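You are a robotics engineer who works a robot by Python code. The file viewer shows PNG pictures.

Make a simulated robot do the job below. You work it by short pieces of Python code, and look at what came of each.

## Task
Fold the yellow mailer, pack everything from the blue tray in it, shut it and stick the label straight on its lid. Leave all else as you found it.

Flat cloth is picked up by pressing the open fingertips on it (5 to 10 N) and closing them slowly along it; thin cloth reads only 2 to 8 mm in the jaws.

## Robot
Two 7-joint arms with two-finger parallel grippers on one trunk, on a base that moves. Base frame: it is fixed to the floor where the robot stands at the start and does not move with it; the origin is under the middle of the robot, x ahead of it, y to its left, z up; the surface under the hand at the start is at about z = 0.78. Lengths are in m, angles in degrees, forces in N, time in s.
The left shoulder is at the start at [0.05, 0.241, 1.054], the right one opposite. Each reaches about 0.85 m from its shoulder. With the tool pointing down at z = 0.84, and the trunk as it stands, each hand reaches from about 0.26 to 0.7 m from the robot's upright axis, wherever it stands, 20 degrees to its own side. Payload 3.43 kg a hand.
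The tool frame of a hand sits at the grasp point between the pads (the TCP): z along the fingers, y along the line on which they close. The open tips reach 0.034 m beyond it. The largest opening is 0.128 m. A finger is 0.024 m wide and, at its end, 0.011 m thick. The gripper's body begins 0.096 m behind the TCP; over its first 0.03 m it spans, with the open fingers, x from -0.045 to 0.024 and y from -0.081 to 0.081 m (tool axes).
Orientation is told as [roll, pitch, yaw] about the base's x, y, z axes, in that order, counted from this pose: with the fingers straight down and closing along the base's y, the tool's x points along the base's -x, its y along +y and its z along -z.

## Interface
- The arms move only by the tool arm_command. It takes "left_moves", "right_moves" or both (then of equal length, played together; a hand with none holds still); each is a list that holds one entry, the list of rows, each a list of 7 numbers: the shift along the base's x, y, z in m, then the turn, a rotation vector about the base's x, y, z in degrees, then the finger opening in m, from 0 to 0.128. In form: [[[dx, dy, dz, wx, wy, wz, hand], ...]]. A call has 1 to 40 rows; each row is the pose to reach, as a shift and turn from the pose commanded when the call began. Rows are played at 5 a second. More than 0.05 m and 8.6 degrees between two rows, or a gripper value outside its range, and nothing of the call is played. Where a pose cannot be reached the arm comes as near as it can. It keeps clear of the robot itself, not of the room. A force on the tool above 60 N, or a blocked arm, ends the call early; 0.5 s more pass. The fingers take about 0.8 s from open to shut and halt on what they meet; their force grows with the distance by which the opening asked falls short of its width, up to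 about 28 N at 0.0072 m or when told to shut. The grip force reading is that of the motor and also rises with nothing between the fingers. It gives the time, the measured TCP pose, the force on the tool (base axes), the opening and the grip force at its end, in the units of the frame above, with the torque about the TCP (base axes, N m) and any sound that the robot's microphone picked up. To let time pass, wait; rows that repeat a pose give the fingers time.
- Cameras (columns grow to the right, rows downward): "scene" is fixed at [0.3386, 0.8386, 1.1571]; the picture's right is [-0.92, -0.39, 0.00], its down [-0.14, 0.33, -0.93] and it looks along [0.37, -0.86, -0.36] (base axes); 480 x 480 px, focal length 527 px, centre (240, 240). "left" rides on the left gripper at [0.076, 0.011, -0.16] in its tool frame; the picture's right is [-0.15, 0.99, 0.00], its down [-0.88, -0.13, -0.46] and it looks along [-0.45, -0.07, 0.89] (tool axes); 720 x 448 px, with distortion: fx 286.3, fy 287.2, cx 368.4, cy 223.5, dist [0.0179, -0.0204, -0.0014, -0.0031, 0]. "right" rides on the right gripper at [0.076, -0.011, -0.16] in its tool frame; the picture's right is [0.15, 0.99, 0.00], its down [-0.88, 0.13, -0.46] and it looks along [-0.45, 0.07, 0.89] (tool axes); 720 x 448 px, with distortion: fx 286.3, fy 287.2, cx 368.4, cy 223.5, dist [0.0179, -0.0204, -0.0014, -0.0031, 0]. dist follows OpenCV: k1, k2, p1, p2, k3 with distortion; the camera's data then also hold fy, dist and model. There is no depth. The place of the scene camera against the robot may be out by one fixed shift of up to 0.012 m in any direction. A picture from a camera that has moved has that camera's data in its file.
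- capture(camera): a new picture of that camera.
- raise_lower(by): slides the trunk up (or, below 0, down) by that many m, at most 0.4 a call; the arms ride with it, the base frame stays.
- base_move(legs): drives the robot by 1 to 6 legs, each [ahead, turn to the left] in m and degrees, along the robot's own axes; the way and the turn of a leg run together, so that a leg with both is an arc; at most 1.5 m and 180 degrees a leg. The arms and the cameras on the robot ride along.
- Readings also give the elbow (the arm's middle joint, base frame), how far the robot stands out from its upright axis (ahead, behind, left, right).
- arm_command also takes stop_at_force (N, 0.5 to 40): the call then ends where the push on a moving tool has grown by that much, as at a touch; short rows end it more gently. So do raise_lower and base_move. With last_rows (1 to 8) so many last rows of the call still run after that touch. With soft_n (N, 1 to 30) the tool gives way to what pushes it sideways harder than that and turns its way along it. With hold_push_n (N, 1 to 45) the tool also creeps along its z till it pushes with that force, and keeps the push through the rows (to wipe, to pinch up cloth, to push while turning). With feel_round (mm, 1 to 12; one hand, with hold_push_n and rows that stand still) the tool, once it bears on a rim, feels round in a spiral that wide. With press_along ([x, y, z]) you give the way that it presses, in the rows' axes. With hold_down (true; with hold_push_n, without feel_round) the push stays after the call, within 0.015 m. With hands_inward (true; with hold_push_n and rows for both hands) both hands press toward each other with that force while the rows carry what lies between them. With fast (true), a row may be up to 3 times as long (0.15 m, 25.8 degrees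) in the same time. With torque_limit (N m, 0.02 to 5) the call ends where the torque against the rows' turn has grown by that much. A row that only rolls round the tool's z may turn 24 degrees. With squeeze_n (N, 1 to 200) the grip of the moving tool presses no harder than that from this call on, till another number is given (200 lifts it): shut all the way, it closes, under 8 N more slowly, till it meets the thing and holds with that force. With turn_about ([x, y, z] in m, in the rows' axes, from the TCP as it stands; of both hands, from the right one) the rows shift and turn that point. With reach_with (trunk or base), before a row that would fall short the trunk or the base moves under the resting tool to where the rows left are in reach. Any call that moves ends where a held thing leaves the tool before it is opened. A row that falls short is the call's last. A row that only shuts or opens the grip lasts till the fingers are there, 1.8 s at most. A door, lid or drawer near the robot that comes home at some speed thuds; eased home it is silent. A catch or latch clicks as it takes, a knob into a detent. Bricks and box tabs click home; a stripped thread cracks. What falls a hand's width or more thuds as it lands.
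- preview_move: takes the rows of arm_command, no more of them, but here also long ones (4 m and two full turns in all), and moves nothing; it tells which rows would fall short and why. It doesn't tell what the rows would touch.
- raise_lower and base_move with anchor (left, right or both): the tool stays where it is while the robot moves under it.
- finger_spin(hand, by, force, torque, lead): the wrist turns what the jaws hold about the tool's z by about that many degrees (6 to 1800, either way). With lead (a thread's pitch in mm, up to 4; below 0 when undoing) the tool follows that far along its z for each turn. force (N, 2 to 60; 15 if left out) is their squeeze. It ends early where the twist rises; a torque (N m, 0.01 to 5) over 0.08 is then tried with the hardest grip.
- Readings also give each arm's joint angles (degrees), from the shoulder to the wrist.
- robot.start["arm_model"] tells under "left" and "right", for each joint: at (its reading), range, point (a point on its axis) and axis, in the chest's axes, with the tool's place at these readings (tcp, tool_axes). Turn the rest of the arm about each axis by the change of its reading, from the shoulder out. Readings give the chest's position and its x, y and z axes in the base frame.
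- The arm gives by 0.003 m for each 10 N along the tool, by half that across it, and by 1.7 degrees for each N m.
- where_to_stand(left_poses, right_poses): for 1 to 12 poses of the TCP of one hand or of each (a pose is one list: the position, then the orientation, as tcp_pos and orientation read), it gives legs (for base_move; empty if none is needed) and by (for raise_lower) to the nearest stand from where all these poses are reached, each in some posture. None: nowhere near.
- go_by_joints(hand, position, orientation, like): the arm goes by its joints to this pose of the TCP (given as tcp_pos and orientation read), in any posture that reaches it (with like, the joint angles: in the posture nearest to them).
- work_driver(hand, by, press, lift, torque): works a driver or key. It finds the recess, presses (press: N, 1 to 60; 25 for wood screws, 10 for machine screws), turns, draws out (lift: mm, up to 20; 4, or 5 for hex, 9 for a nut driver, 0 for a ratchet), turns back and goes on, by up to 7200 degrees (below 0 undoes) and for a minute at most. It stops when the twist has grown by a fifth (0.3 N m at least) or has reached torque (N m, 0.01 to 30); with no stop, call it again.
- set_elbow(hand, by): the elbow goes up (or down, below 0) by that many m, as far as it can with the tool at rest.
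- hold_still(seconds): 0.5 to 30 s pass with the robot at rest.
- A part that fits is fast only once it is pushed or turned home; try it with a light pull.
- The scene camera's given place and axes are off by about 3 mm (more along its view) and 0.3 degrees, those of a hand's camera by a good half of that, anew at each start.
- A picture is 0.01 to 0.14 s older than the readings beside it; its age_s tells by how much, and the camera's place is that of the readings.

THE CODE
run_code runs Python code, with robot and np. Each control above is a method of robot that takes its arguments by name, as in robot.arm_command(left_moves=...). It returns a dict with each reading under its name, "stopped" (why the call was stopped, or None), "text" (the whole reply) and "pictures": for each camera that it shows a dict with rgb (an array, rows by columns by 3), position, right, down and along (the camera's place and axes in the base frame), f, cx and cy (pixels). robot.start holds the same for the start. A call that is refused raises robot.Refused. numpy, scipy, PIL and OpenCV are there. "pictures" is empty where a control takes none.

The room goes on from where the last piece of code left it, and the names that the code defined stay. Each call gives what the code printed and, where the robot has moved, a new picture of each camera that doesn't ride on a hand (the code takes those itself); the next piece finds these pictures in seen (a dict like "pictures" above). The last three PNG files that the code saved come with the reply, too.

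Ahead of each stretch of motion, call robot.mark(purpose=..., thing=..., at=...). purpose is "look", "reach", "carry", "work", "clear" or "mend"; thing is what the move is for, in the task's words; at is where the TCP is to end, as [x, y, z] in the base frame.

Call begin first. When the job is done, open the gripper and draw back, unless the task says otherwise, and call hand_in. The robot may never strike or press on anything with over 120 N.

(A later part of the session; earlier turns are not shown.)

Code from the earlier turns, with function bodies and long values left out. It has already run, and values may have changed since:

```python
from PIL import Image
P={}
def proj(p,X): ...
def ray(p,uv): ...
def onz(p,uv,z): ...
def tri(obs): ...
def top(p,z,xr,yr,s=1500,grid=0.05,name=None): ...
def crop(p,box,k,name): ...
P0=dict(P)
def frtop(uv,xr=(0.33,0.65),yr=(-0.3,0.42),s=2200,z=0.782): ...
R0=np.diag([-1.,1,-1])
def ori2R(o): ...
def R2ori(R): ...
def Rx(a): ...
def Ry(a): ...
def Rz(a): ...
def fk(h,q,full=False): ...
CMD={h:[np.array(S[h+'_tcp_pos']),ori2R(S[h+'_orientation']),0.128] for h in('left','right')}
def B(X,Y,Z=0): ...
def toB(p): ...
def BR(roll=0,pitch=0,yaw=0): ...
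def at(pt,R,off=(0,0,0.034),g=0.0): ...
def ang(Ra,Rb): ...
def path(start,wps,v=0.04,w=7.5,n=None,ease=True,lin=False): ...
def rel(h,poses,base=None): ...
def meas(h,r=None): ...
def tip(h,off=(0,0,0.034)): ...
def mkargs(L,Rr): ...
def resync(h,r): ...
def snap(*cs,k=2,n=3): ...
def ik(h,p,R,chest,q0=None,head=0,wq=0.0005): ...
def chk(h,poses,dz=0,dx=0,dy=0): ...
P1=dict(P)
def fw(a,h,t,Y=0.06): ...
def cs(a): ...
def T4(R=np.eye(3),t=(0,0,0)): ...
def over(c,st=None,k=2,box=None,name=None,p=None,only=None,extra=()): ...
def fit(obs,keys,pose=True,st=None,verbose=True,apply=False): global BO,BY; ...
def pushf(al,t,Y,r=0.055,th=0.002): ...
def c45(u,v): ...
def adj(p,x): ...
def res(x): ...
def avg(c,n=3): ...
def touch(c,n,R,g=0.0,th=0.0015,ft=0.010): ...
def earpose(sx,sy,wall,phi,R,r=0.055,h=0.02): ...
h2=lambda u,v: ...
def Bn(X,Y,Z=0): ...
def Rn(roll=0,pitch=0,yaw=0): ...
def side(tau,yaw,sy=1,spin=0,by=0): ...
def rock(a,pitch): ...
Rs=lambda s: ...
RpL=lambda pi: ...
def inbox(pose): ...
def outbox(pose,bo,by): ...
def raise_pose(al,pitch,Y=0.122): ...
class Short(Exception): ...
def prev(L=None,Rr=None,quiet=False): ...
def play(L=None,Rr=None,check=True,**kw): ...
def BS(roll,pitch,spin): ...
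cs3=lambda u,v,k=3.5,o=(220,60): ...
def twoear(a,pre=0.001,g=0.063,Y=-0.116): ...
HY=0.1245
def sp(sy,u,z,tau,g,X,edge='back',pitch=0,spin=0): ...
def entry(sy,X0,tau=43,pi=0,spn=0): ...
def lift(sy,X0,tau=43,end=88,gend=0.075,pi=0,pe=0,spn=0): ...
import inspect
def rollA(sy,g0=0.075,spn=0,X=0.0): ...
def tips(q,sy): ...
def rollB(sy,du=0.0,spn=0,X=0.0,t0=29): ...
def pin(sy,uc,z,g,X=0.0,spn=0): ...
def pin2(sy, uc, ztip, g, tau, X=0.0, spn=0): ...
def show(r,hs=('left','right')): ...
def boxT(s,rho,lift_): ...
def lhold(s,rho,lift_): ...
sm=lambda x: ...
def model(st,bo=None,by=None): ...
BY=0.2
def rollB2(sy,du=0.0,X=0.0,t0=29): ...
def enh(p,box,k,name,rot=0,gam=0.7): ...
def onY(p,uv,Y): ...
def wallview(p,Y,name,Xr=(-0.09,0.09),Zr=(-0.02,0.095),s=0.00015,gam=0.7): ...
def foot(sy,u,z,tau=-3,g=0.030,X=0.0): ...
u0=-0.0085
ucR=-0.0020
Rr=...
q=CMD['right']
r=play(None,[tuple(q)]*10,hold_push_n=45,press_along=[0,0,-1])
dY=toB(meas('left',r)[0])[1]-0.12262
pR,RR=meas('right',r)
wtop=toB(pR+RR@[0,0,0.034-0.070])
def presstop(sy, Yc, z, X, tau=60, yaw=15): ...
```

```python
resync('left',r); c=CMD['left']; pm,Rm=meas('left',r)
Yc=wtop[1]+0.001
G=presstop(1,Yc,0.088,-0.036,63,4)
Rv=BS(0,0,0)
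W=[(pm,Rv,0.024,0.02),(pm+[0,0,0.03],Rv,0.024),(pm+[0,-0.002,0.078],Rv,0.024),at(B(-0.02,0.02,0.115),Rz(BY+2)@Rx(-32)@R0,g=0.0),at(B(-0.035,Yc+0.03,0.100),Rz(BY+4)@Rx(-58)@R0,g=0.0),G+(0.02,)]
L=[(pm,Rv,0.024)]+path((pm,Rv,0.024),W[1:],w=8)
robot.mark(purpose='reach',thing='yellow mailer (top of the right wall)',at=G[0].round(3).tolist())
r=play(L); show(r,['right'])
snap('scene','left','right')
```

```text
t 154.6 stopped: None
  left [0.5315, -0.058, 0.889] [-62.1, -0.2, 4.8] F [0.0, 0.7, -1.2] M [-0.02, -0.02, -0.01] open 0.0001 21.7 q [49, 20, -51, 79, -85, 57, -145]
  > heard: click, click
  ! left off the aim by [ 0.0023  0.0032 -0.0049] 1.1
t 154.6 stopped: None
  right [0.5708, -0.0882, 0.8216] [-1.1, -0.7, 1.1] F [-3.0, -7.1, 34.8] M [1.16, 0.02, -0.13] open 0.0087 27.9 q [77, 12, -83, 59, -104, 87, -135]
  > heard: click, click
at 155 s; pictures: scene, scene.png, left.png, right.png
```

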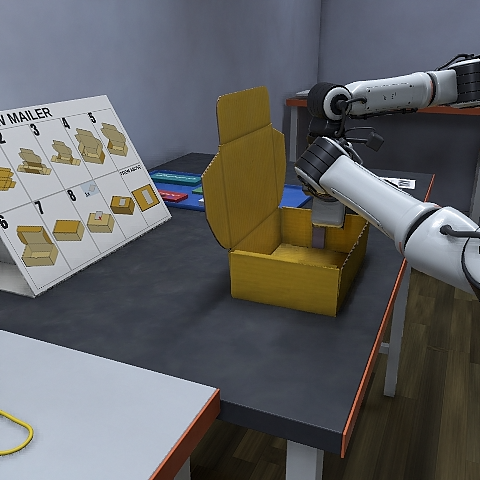

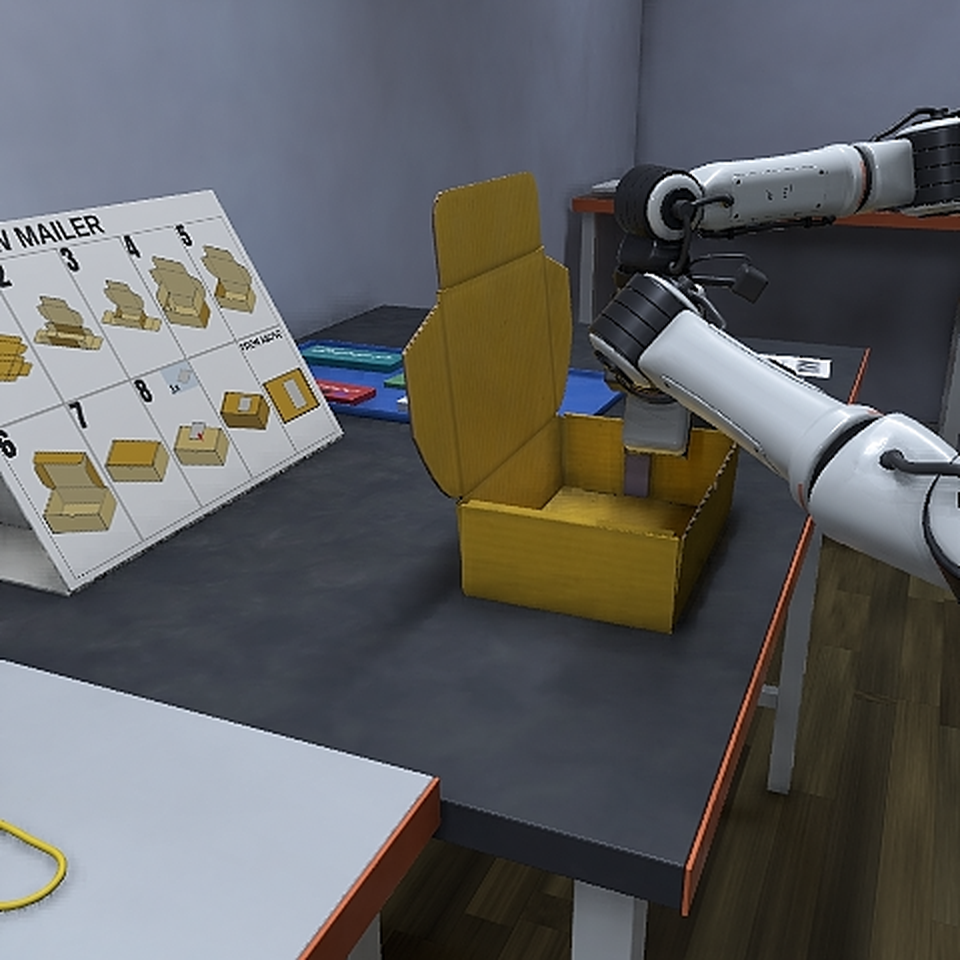

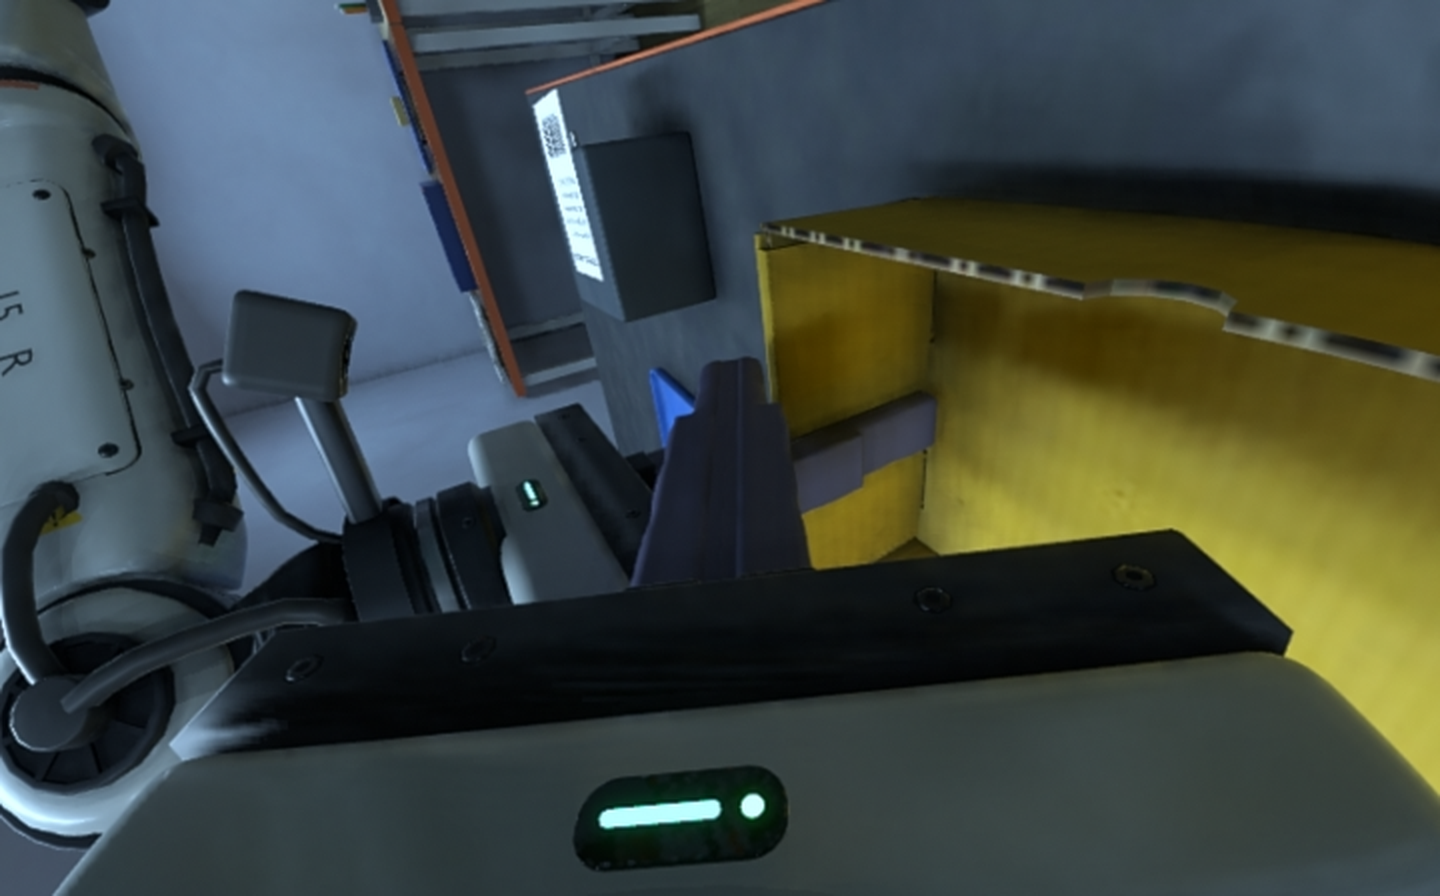

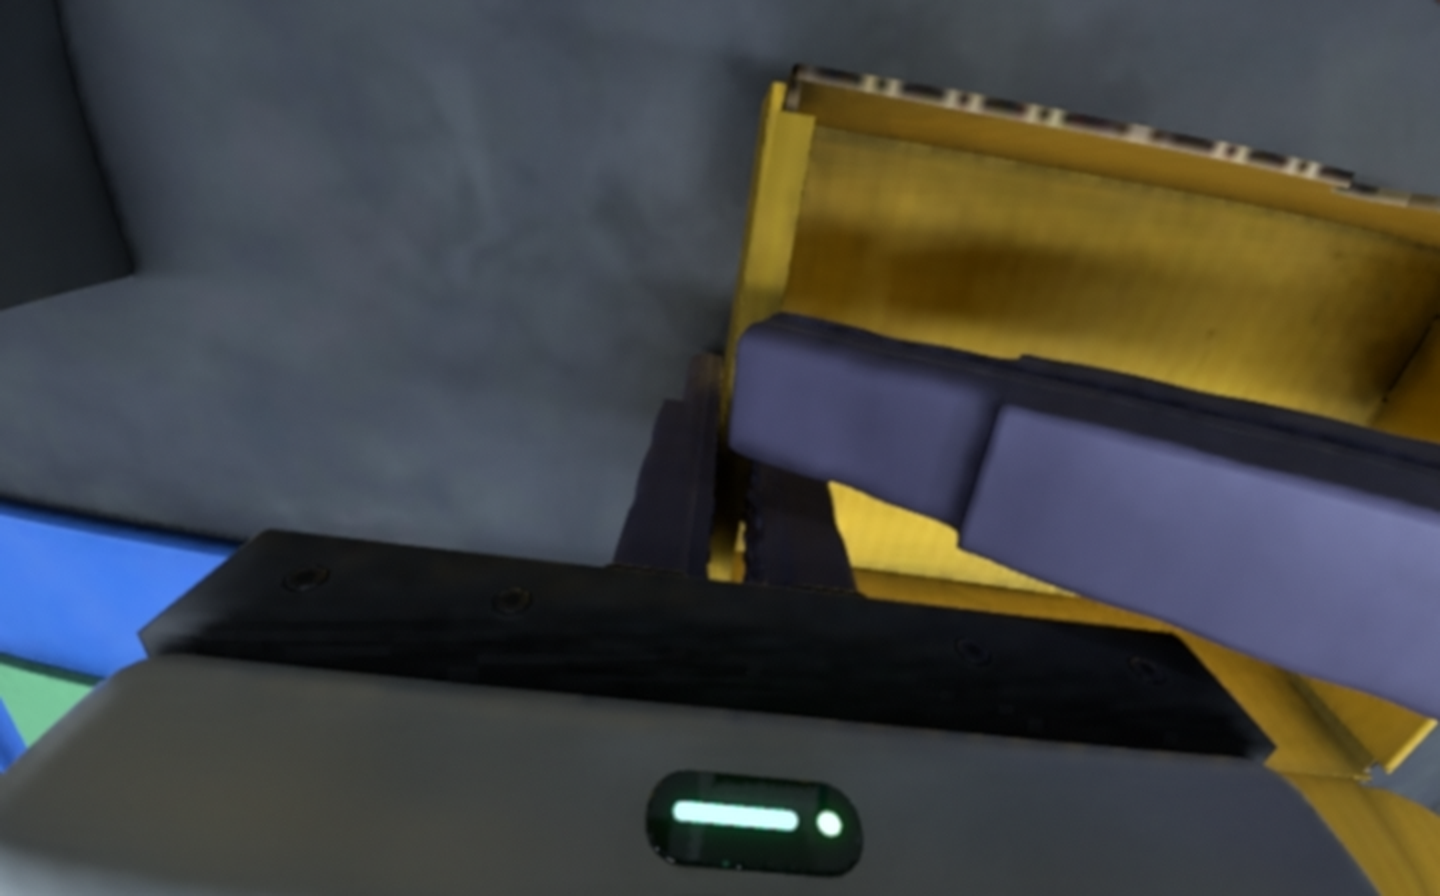

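```python
resync('left',r)
P['left']=avg('left',16); P['right']=avg('right',16)
wallview(P['left'],-0.1195,'a.png'); wallview(P['right'],0.113,'b.png')
```

```text
at 155 s; pictures: a.png, b.png
```

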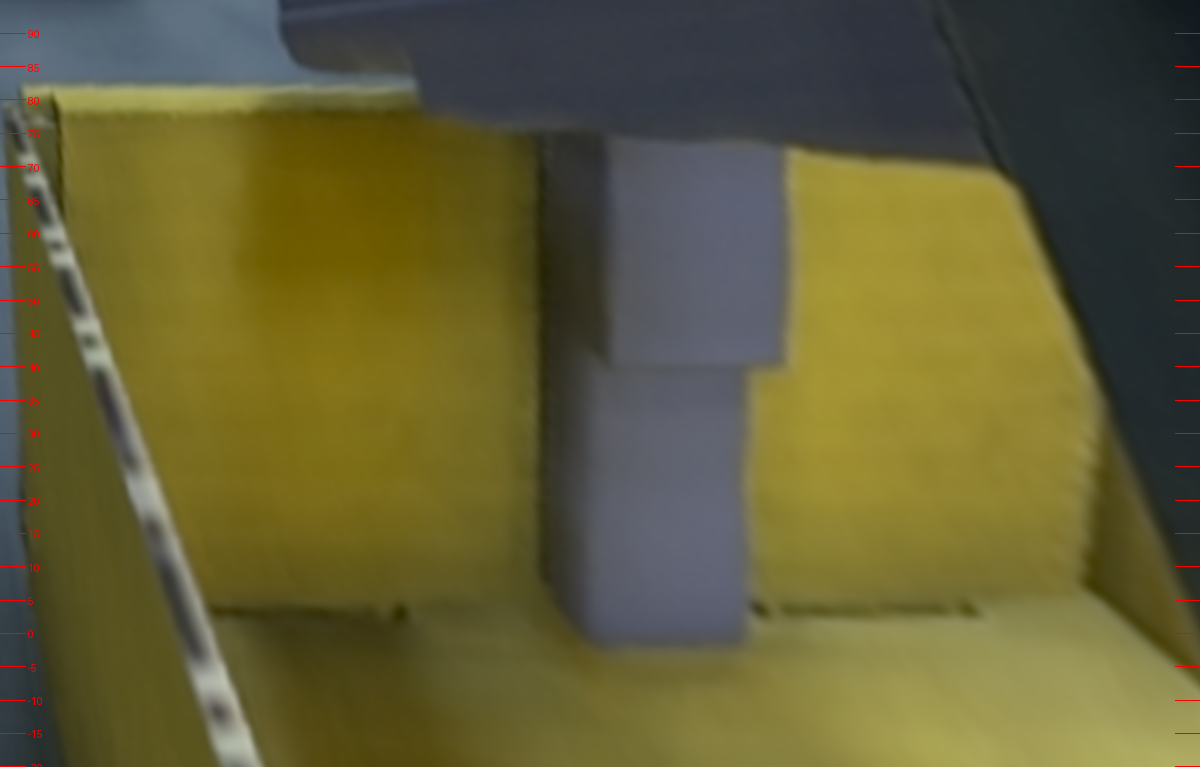

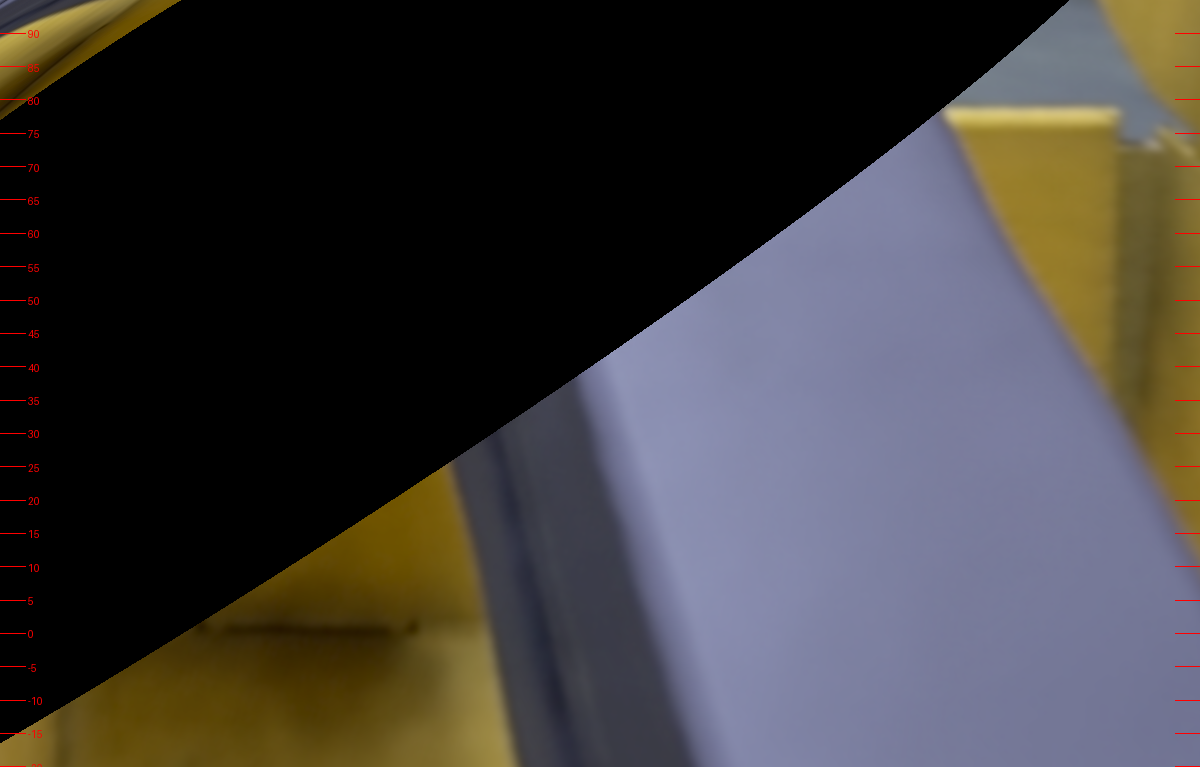

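```python
c=CMD['left']; print(toB(tip('left',(0,0.0095,0.034))))
L=[(c[0]+[0,-0.002,-dz],c[1],0.0) for dz in(0.003,0.007,0.012,0.017,0.021,0.023,0.023,0.023)]
robot.mark(purpose='work',thing='yellow mailer (press top of the right wall home)',at=(c[0]+[0,-0.002,-0.007]).round(3).tolist())
r=play(L); show(r,['right']); print(toB(tip('left',(0,0.0095,0.034))))
P['left']=avg('left',16); wallview(P['left'],-0.1195,'a.png'); snap('right')
```

```text
[-0.03379071 -0.11984614  0.08269476]
t 156.4 stopped: None
  left [0.5305, -0.0582, 0.8814] [-63.6, -0.3, 4.7] F [-3.8, 8.0, 19.3] M [-0.33, 0.21, -0.12] open 0.0001 21.7 q [47, 20, -50, 77, -84, 56, -149]
  > left_mean force: [-3.42, 7.19, 19.34]
  > right_mean force: [-0.1, -7.65, 33.41]
  ! left off the aim by [-0.001   0.0018  0.0154] 1.5
t 156.4 stopped: None
  right [0.5708, -0.0882, 0.8214] [-1.1, -0.7, 1.1] F [0.2, -7.3, 33.3] M [1.17, 0.12, -0.14] open 0.0087 28.1 q [77, 12, -83, 58, -104, 87, -135]
  > left_mean force: [-3.42, 7.19, 19.34]
  > right_mean force: [-0.1, -7.65, 33.41]
[-0.03476383 -0.12064999  0.07577347]
at 156 s; pictures: scene, a.png, right.png
```

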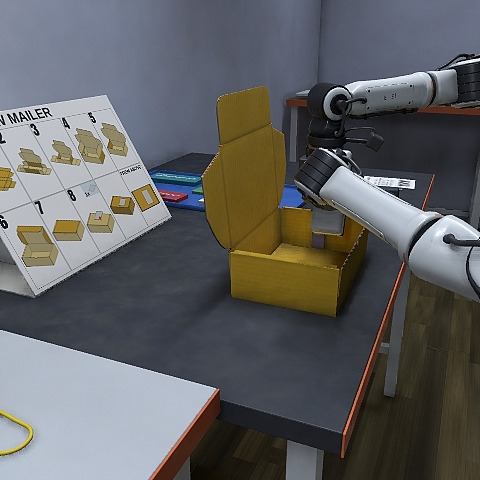

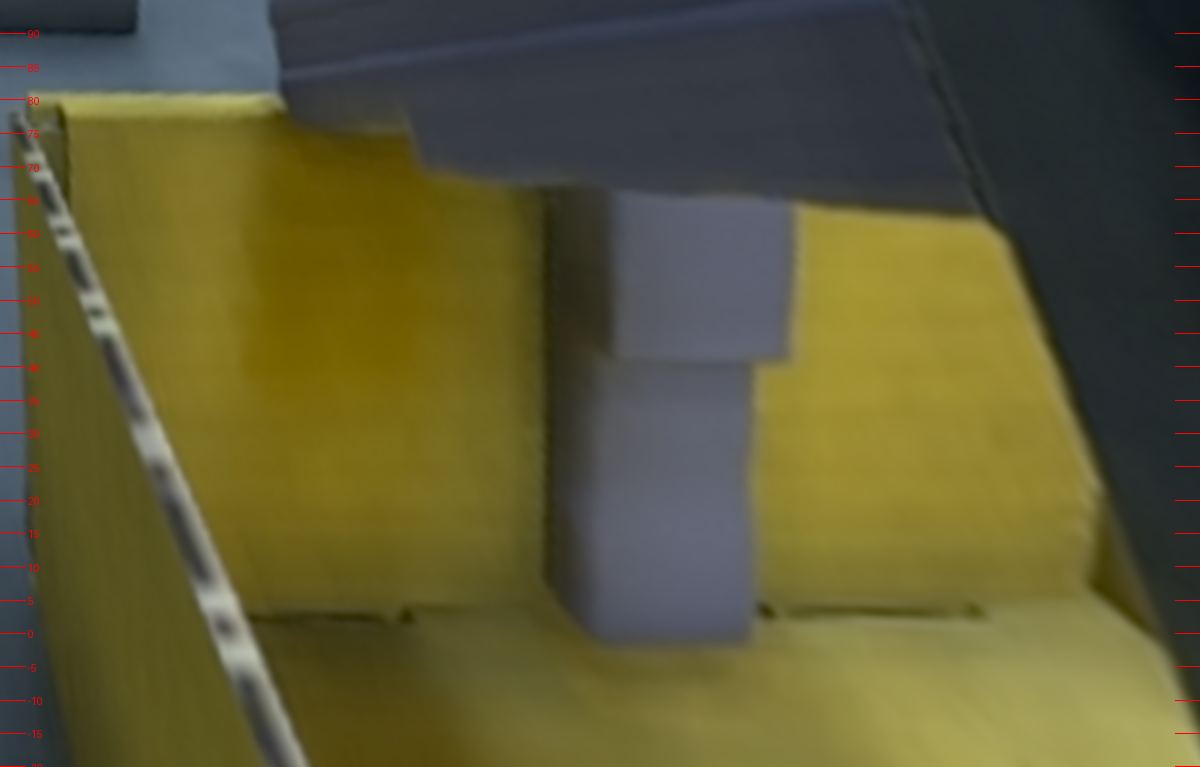

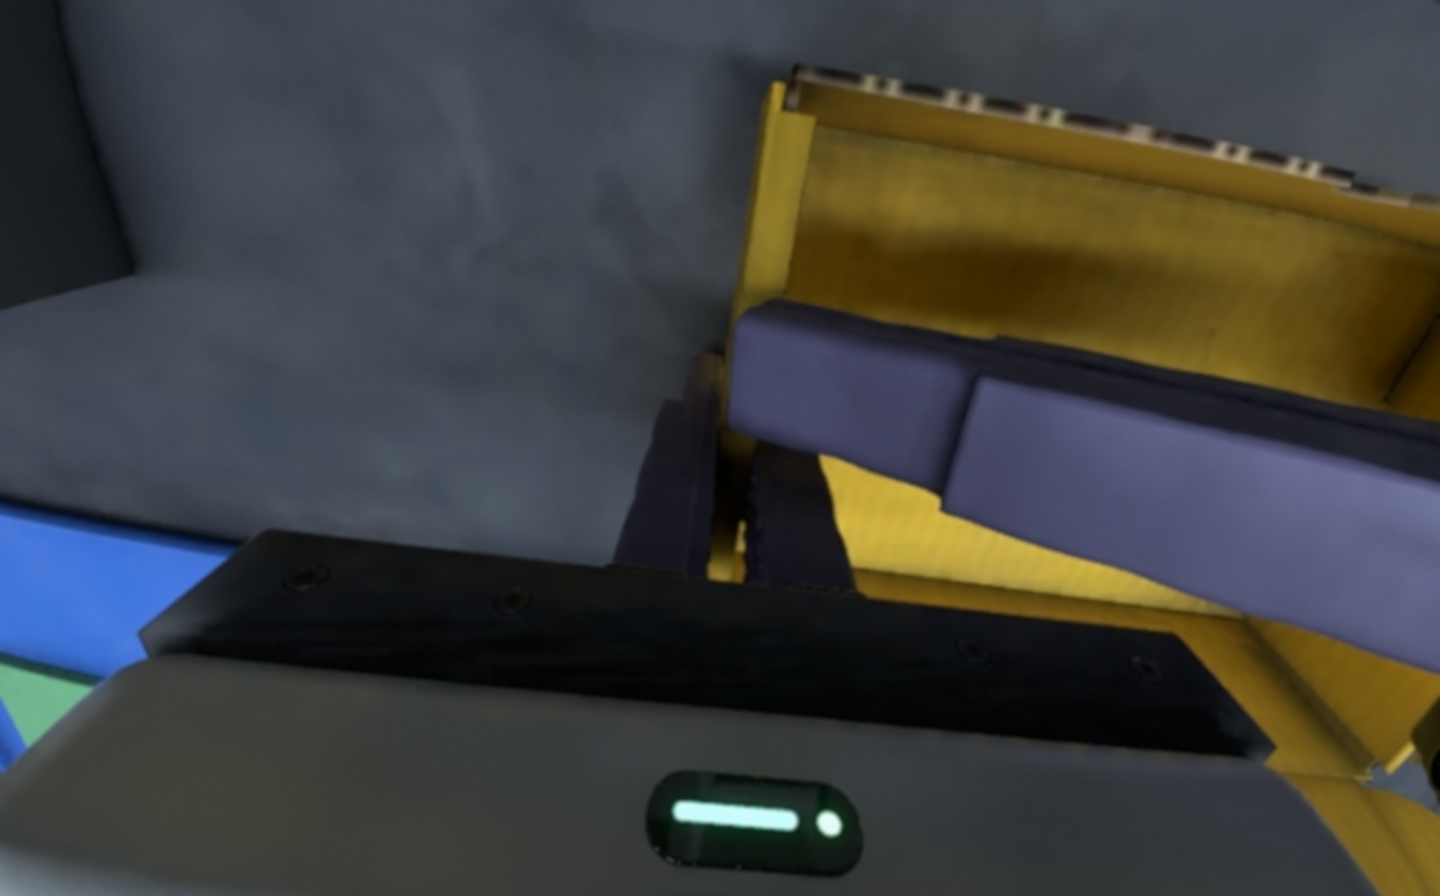

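```python
ucL=0.1192-HY
c=CMD['left']; Rv=BS(0,0,0)
W=[(c[0]+[0,0.006,0.034],c[1],0.0,0.022),at(B(-0.02,0.0,0.118),Rz(BY+2)@Rx(-34)@R0,g=0.012),at(B(0,HY+ucL-0.004,0.105),Rz(BY)@Rx(-2)@R0,g=0.028),pin2(1,ucL-0.002,0.075,0.028,0)+(0.03,),pin2(1,ucL-0.001,0.024,0.028,-2)+(0.03,)]
L=path(c,W,w=8)+[pin2(1,ucL,0.023,0.012,-3),pin2(1,ucL,0.023,0.0,-3)]
robot.mark(purpose='reach',thing='yellow mailer (left wall, to seat its tabs)',at=L[-1][0].round(3).tolist())
r=play(L); show(r,['right'])
P['right']=avg('right',16); wallview(P['right'],0.114,'b.png'); snap('left')
```

```text
t 160.4 stopped: None
  left [0.5614, 0.1592, 0.8399] [1.2, -0.2, 0.9] F [-0.8, 1.9, 0.2] M [-0.98, 0.26, -0.22] open 0.009 26.3 q [74, 24, -77, 69, -107, 92, -135]
  ! left off the aim by [-0.0006  0.0019  0.0009] 1.9
t 160.4 stopped: None
  right [0.5722, -0.0857, 0.8223] [-0.9, -0.3, 1.3] F [2.2, -2.5, 32.0] M [1.03, 0.23, -0.26] open 0.0087 27.9 q [77, 11, -83, 57, -104, 87, -135]
at 160 s; pictures: scene, b.png, left.png
```

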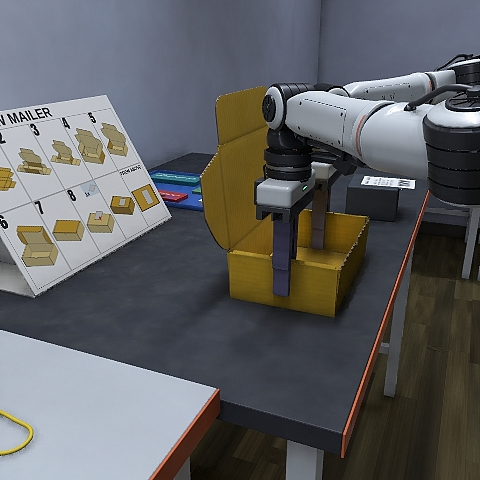

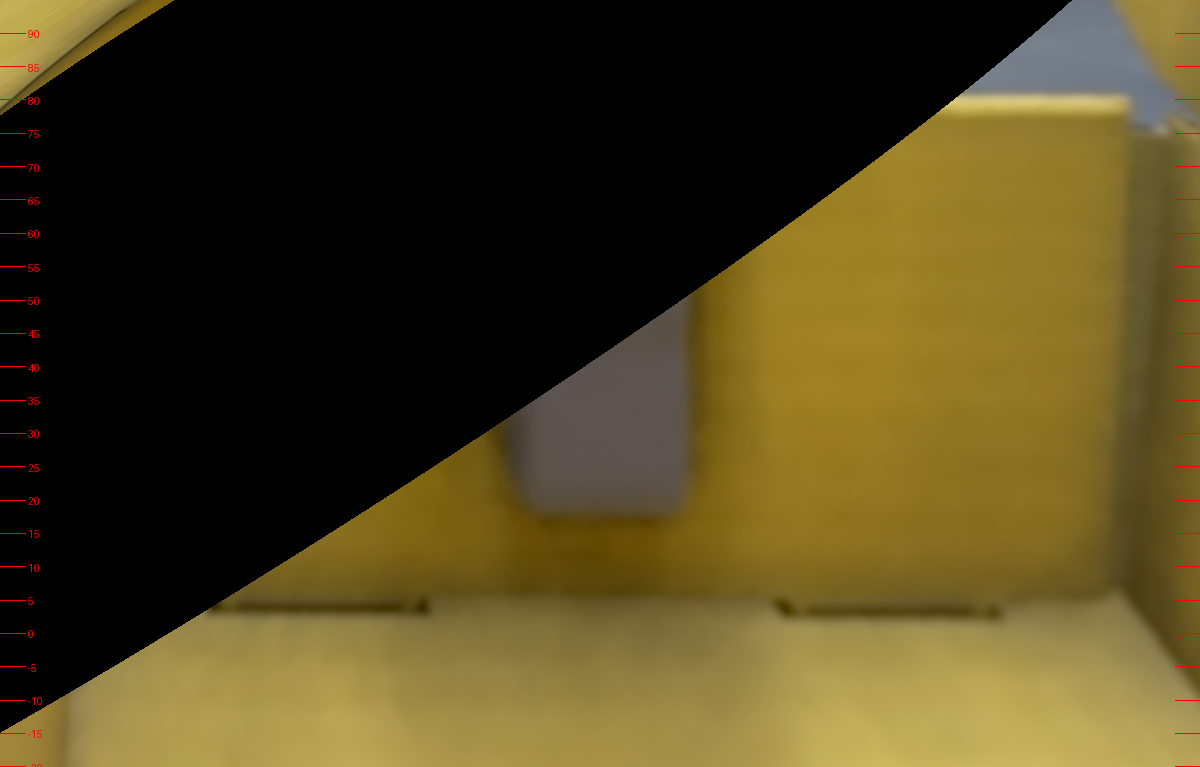

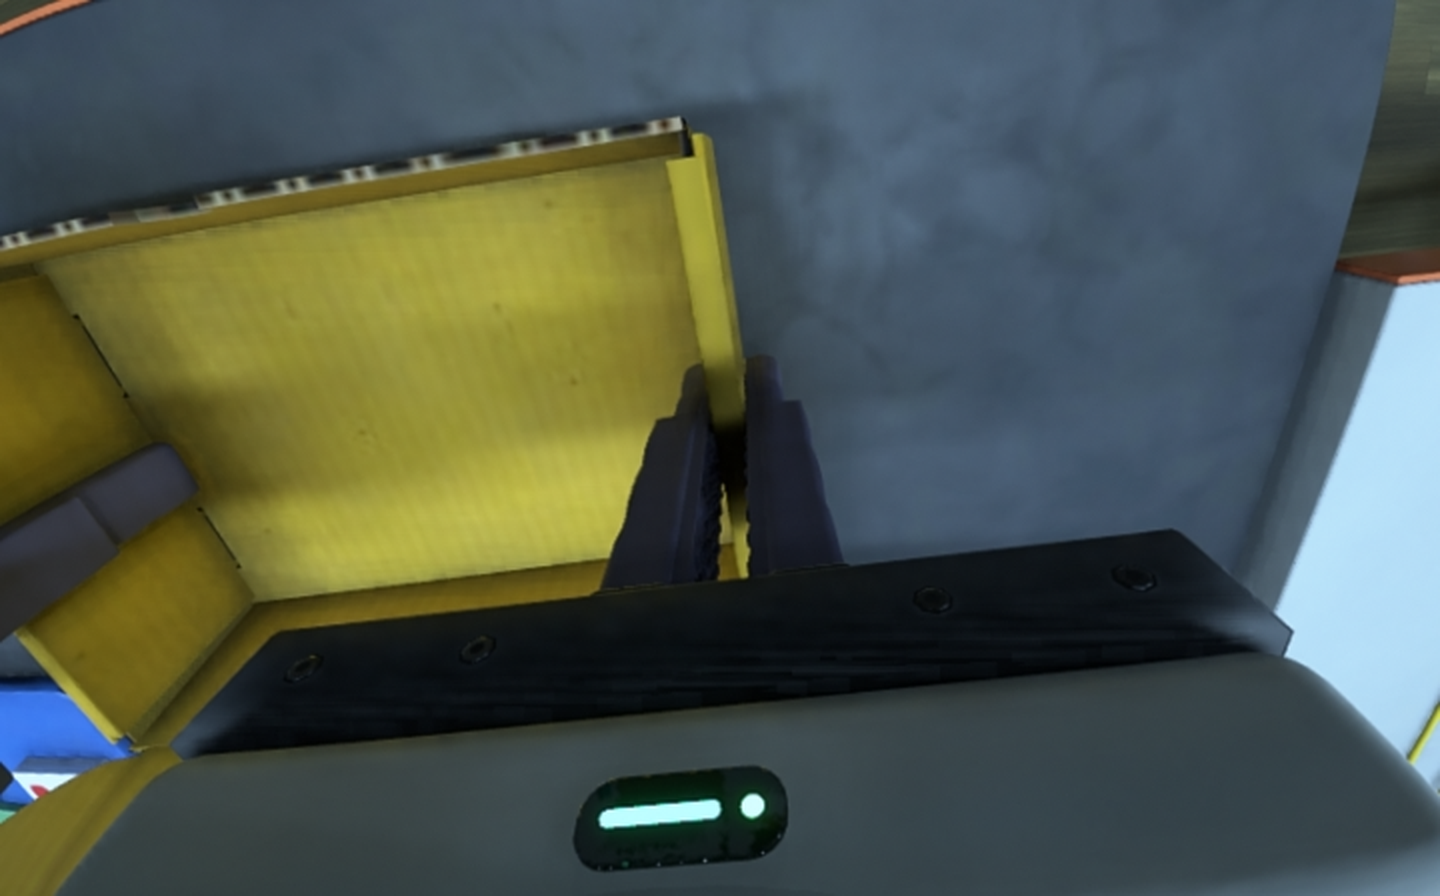

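```python
q=CMD['left']
robot.mark(purpose='work',thing='yellow mailer (press left tabs down into their slots)',at=(q[0]-[0,0,0.012]).round(3).tolist())
r=play([tuple(q)]*16,hold_push_n=45,press_along=[0,0,-1]); show(r,['right']); print(tips(meas('left',r)+(0.0,),1))
P['right']=avg('right',16); wallview(P['right'],0.114,'b.png')
```

```text
t 163.7 stopped: None
  left [0.5661, 0.1598, 0.8167] [0.8, -1.3, 1.2] F [-3.8, 8.8, 39.4] M [-1.05, 0.06, -0.27] open 0.0091 27.1 q [72, 23, -78, 67, -108, 88, -136]
  > left_mean force: [-6.25, 7.71, 32.78]
  > right_mean force: [7.19, -1.52, 28.57]
  > heard: click, click
t 163.7 stopped: None
  right [0.5722, -0.0858, 0.8222] [-0.9, -0.6, 1.1] F [7.3, -1.5, 28.1] M [1.0, 0.19, -0.21] open 0.0087 28.1 q [77, 11, -84, 57, -104, 87, -136]
  > left_mean force: [-6.25, 7.71, 32.78]
  > right_mean force: [7.19, -1.52, 28.57]
  > heard: click, click
[-0.0014  0.0007 -0.0014  0.0007  0.    ]
at 164 s; pictures: scene, b.png
```

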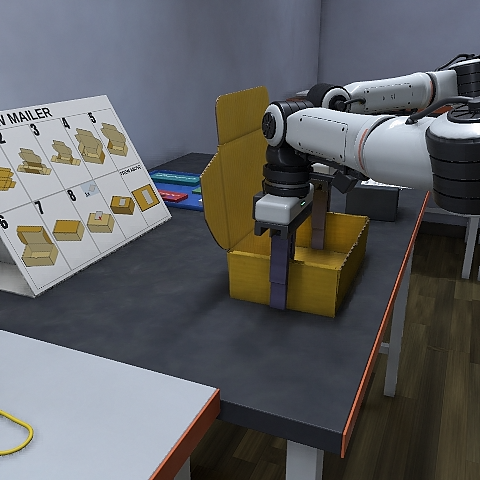

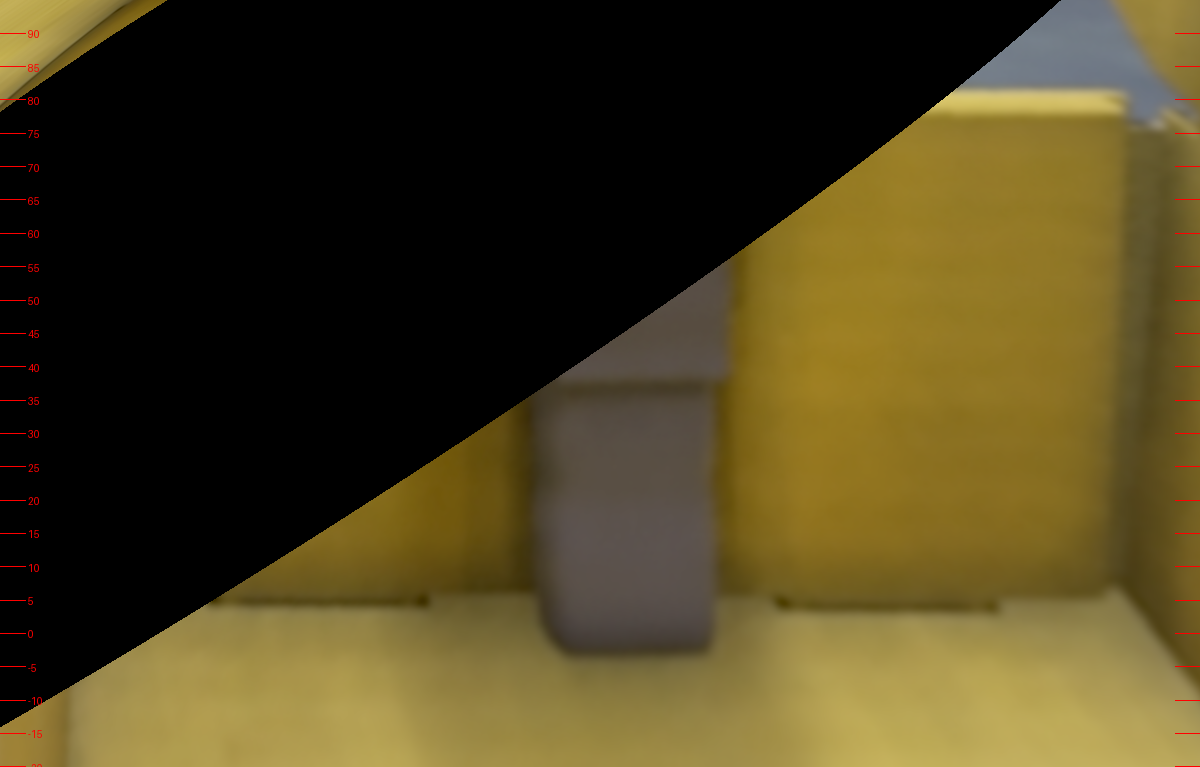

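```python
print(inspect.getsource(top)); print(P0.keys(),P1.keys())
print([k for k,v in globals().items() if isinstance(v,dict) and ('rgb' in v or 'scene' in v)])
top(P0['scene'],0.79,(0.55,1.35),(-0.65,-0.05),0.0007,name='a.png')
crop(P0['scene'],(130,150,330,240),6,'b.png')
for c in('left','right'): print(c,P0[c]['position'],P1[c]['position'])
Image.fromarray(P1['right']['rgb']).resize((1440,896),Image.LANCZOS).save('c.png')
```

```text
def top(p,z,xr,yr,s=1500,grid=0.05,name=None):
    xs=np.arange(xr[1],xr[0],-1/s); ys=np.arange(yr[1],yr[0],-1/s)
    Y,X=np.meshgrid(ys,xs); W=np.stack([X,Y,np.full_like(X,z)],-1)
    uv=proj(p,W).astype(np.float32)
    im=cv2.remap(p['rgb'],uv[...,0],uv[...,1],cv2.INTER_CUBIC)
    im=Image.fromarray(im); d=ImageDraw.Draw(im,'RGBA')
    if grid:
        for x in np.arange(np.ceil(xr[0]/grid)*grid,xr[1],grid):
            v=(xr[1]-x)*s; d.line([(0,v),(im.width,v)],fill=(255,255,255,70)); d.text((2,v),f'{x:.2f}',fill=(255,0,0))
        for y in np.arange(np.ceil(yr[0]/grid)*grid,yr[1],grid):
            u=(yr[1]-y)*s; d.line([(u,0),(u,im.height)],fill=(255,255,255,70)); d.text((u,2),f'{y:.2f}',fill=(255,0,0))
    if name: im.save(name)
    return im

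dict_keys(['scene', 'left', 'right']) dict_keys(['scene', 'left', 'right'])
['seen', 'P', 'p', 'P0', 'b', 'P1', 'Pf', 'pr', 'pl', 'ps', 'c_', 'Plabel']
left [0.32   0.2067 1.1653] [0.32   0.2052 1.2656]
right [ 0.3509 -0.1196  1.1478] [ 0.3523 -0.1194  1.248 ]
at 164 s; pictures: b.png, c.png
```

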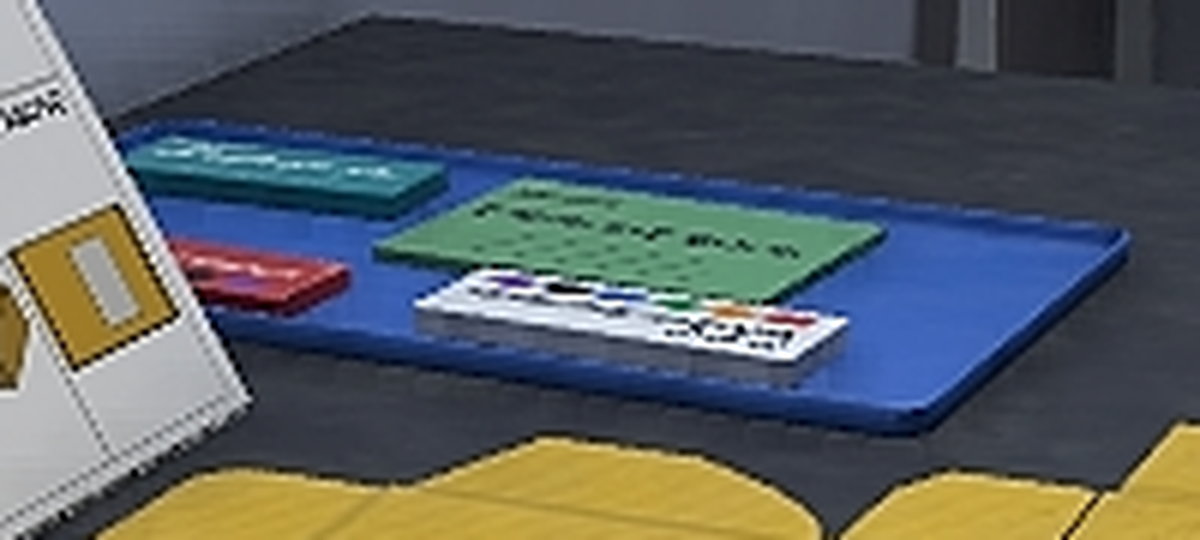

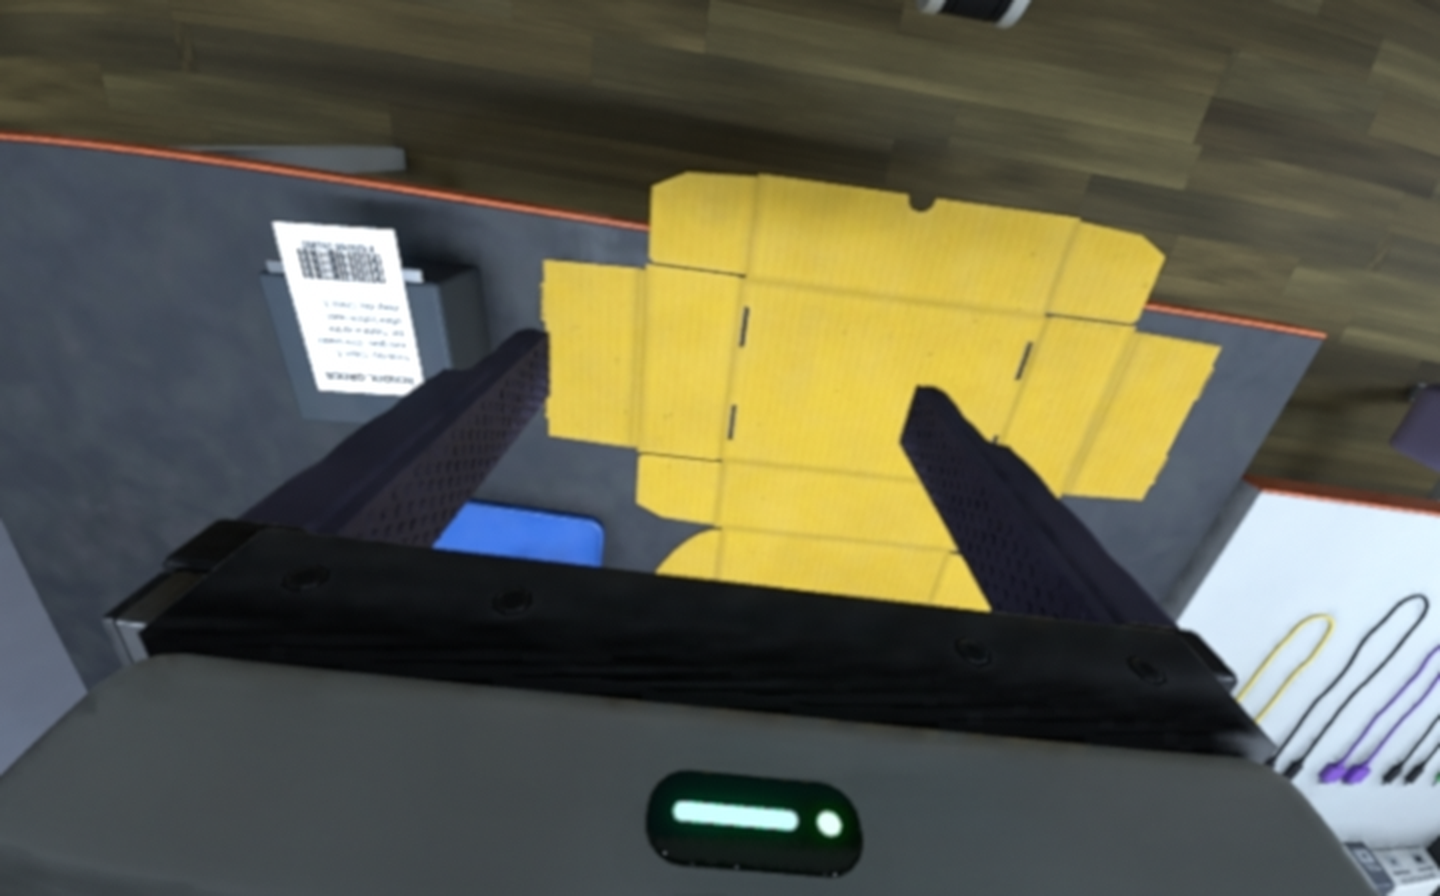

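```python
ps0=P0['scene']
def s6(u,v,z): return onz(ps0,np.array([130+u/6-0.5,150+v/6-0.5]),z).round(3)
print('white top',[s6(*q,0.80) for q in[(415,303),(795,358),(850,318),(482,268)]],'bottom',s6(795,385,0.783))
print('book top',[s6(*q,0.79) for q in[(373,252),(770,303),(888,228),(525,178)]],'bottom',s6(373,262,0.783))
print('red top',[s6(*q,0.795) for q in[(285,295),(352,265),(170,238)]],'bottom',s6(285,313,0.783))
print('teal top',[s6(*q,0.80) for q in[(385,198),(448,163),(175,135),(125,165)]],'bottom',s6(385,220,0.783))
print('tray rim',[s6(*q,0.792) for q in[(920,410),(1130,230),(185,122),(210,318)]])
print('table far corner',s6(370,17,0.78))
for x,y in((0.82,-0.265),(0.875,-0.39),(1.0,-0.27),(1.05,-0.40)):
    for pit in(0,-25):
        print(x,y,pit,robot.where_to_stand(right_poses=[[x,y,0.82,0,pit,0]])['text'].split('\n')[-3:])
```

```text
white top [array([ 0.905, -0.234,  0.8  ]), array([ 0.74 , -0.225,  0.8  ]), array([ 0.739, -0.282,  0.8  ]), array([ 0.903, -0.289,  0.8  ])] bottom [ 0.747 -0.243  0.783]
book top [array([ 0.973, -0.324,  0.79 ]), array([ 0.787, -0.319,  0.79 ]), array([ 0.781, -0.447,  0.79 ]), array([ 0.967, -0.464,  0.79 ])] bottom [ 0.977 -0.331  0.783]
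red top [array([ 0.967, -0.238,  0.795]), array([ 0.963, -0.287,  0.795]), array([ 1.056, -0.294,  0.795])] bottom [ 0.975 -0.25   0.783]
teal top [array([ 0.992, -0.373,  0.8  ]), array([ 0.995, -0.44 ,  0.8  ]), array([ 1.14 , -0.438,  0.8  ]), array([ 1.131, -0.378,  0.8  ])] bottom [ 1.005 -0.395  0.783]
tray rim [array([ 0.685, -0.208,  0.792]), array([ 0.679, -0.478,  0.792]), array([ 1.168, -0.491,  0.792]), array([ 0.984, -0.207,  0.792])]
table far corner [ 1.231 -0.805  0.78 ]
0.82 -0.265 0 ['legs: [[0.225, 0.0], [0.0, 15.0]]', 'by: -0.1']
0.82 -0.265 -25 ['legs: [[0.225, 0.0]]', 'by: 0.0']
0.875 -0.39 0 ['legs: [[0.0, -63.4], [0.3354, 0.0], [0.0, 123.4]]', 'by: -0.1']
0.875 -0.39 -25 ['legs: [[0.225, 0.0], [0.0, 15.0]]', 'by: 0.0']
1.0 -0.27 0 ['legs: [[0.0, -53.1], [0.375, 0.0], [0.0, 143.1]]', 'by: -0.2']
1.0 -0.27 -25 ['legs: [[0.0, -45.0], [0.2121, 0.0], [0.0, 105.0]]', 'by: -0.1']
1.05 -0.4 0 ['legs: None', 'by: None']
1.05 -0.4 -25 ['legs: [[0.0, -59.0], [0.4373, 0.0], [0.0, 149.0]]', 'by: -0.2']
at 164 s; pictures: scene
```

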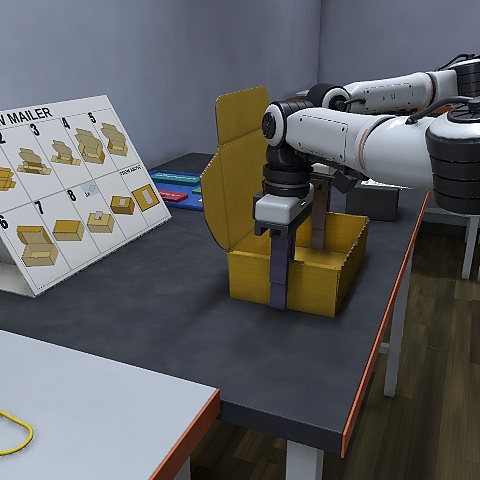

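```python
am=robot.start['arm_model']['right']; print([(j['at'],j['range']) for j in am['joints']] if 'joints' in am else am)
def gp(x,y,ztip,az,th,flip=False):
    """grasp pose: fingers lean by th towards azimuth az; closing axis level; flip: camera on the upper side"""
    R=Rz(az)@Ry(-th)@(Rz(180) if flip else np.eye(3))@R0
    return (np.array([x,y,ztip])-R@[0,0,0.034],R)
def wts(Q,h='right'):
    t=robot.where_to_stand(**{h+'_poses':[list(map(float,q[0]))+list(map(float,R2ori(q[1]))) for q in Q]})['text']; return t.split('\n')[-2:]
for th in(20,30,40):
  for flip in(False,True):
    Q=[gp(0.82,-0.26,0.787,0,0,flip),gp(0.88,-0.39,0.787,0,0,flip),gp(1.03,-0.27,0.792,0,th,flip),gp(1.055,-0.42,0.792,0,th,flip)]
    print(th,flip,wts(Q),wts(Q+[gp(0.565,0.037,0.79,90,0,flip),gp(0.565,0.037,0.80,90,th,flip)]))
```

```text
{'at': [96.47, 26.49, -66.6, 97.01, -80.21, 115.16, -106.09], 'range': [[-66.0, 170.0], [-23.0, 147.0], [-147.0, 147.0], [2.0, 144.0], [-164.0, 164.0], [-115.0, 115.0], [-172.0, 172.0]], 'point': [[0.05, -0.1767, 0.0], [0.05, -0.2411, 0.0], [0.1327, -0.2826, 0.0094], [0.3329, -0.363, 0.0401], [0.3755, -0.2864, 0.084], [0.4267, -0.109, 0.1707], [0.4267, -0.109, 0.1157]], 'axis': [[0.0, -1.0, 0.0], [0.1127, 0.0, -0.9936], [0.8893, -0.4461, 0.1008], [-0.2794, -0.3554, 0.892], [0.2508, 0.8697, 0.4251], [-0.9608, 0.2771, 0.0001], [-0.0001, 0.0, -1.0]], 'slides': [False, False, False, False, False, False, False], 'tcp': [0.4267, -0.109, -0.0653], 'tool_axes': [[-1.0, -0.0001, 0.0001], [-0.0001, 1.0, 0.0], [-0.0001, 0.0, -1.0]]}
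20 False ['legs: [[0.0, -59.0], [0.4373, 0.0], [0.0, 149.0]]', 'by: -0.2'] ['legs: [[0.0, -59.0], [0.4373, 0.0], [0.0, 149.0]]', 'by: -0.2']
20 True ['legs: [[0.0, -59.0], [0.4373, 0.0], [0.0, 149.0]]', 'by: -0.2'] ['legs: [[0.0, -59.0], [0.4373, 0.0], [0.0, 149.0]]', 'by: -0.2']
30 False ['legs: [[0.0, -53.1], [0.375, 0.0], [0.0, 143.1]]', 'by: -0.2'] ['legs: [[0.0, -56.3], [0.2704, 0.0], [0.0, 116.3]]', 'by: -0.1']
30 True ['legs: [[0.0, -53.1], [0.375, 0.0], [0.0, 143.1]]', 'by: -0.2'] ['legs: [[0.0, -56.3], [0.2704, 0.0], [0.0, 116.3]]', 'by: -0.1']
40 False ['legs: [[0.0, -63.4], [0.3354, 0.0], [0.0, 123.4]]', 'by: -0.1'] ['legs: [[0.0, -63.4], [0.3354, 0.0], [0.0, 123.4]]', 'by: -0.1']
40 True ['legs: [[0.0, -63.4], [0.3354, 0.0], [0.0, 123.4]]', 'by: -0.1'] ['legs: [[0.0, -63.4], [0.3354, 0.0], [0.0, 123.4]]', 'by: -0.1']
at 164 s; pictures: scene
```

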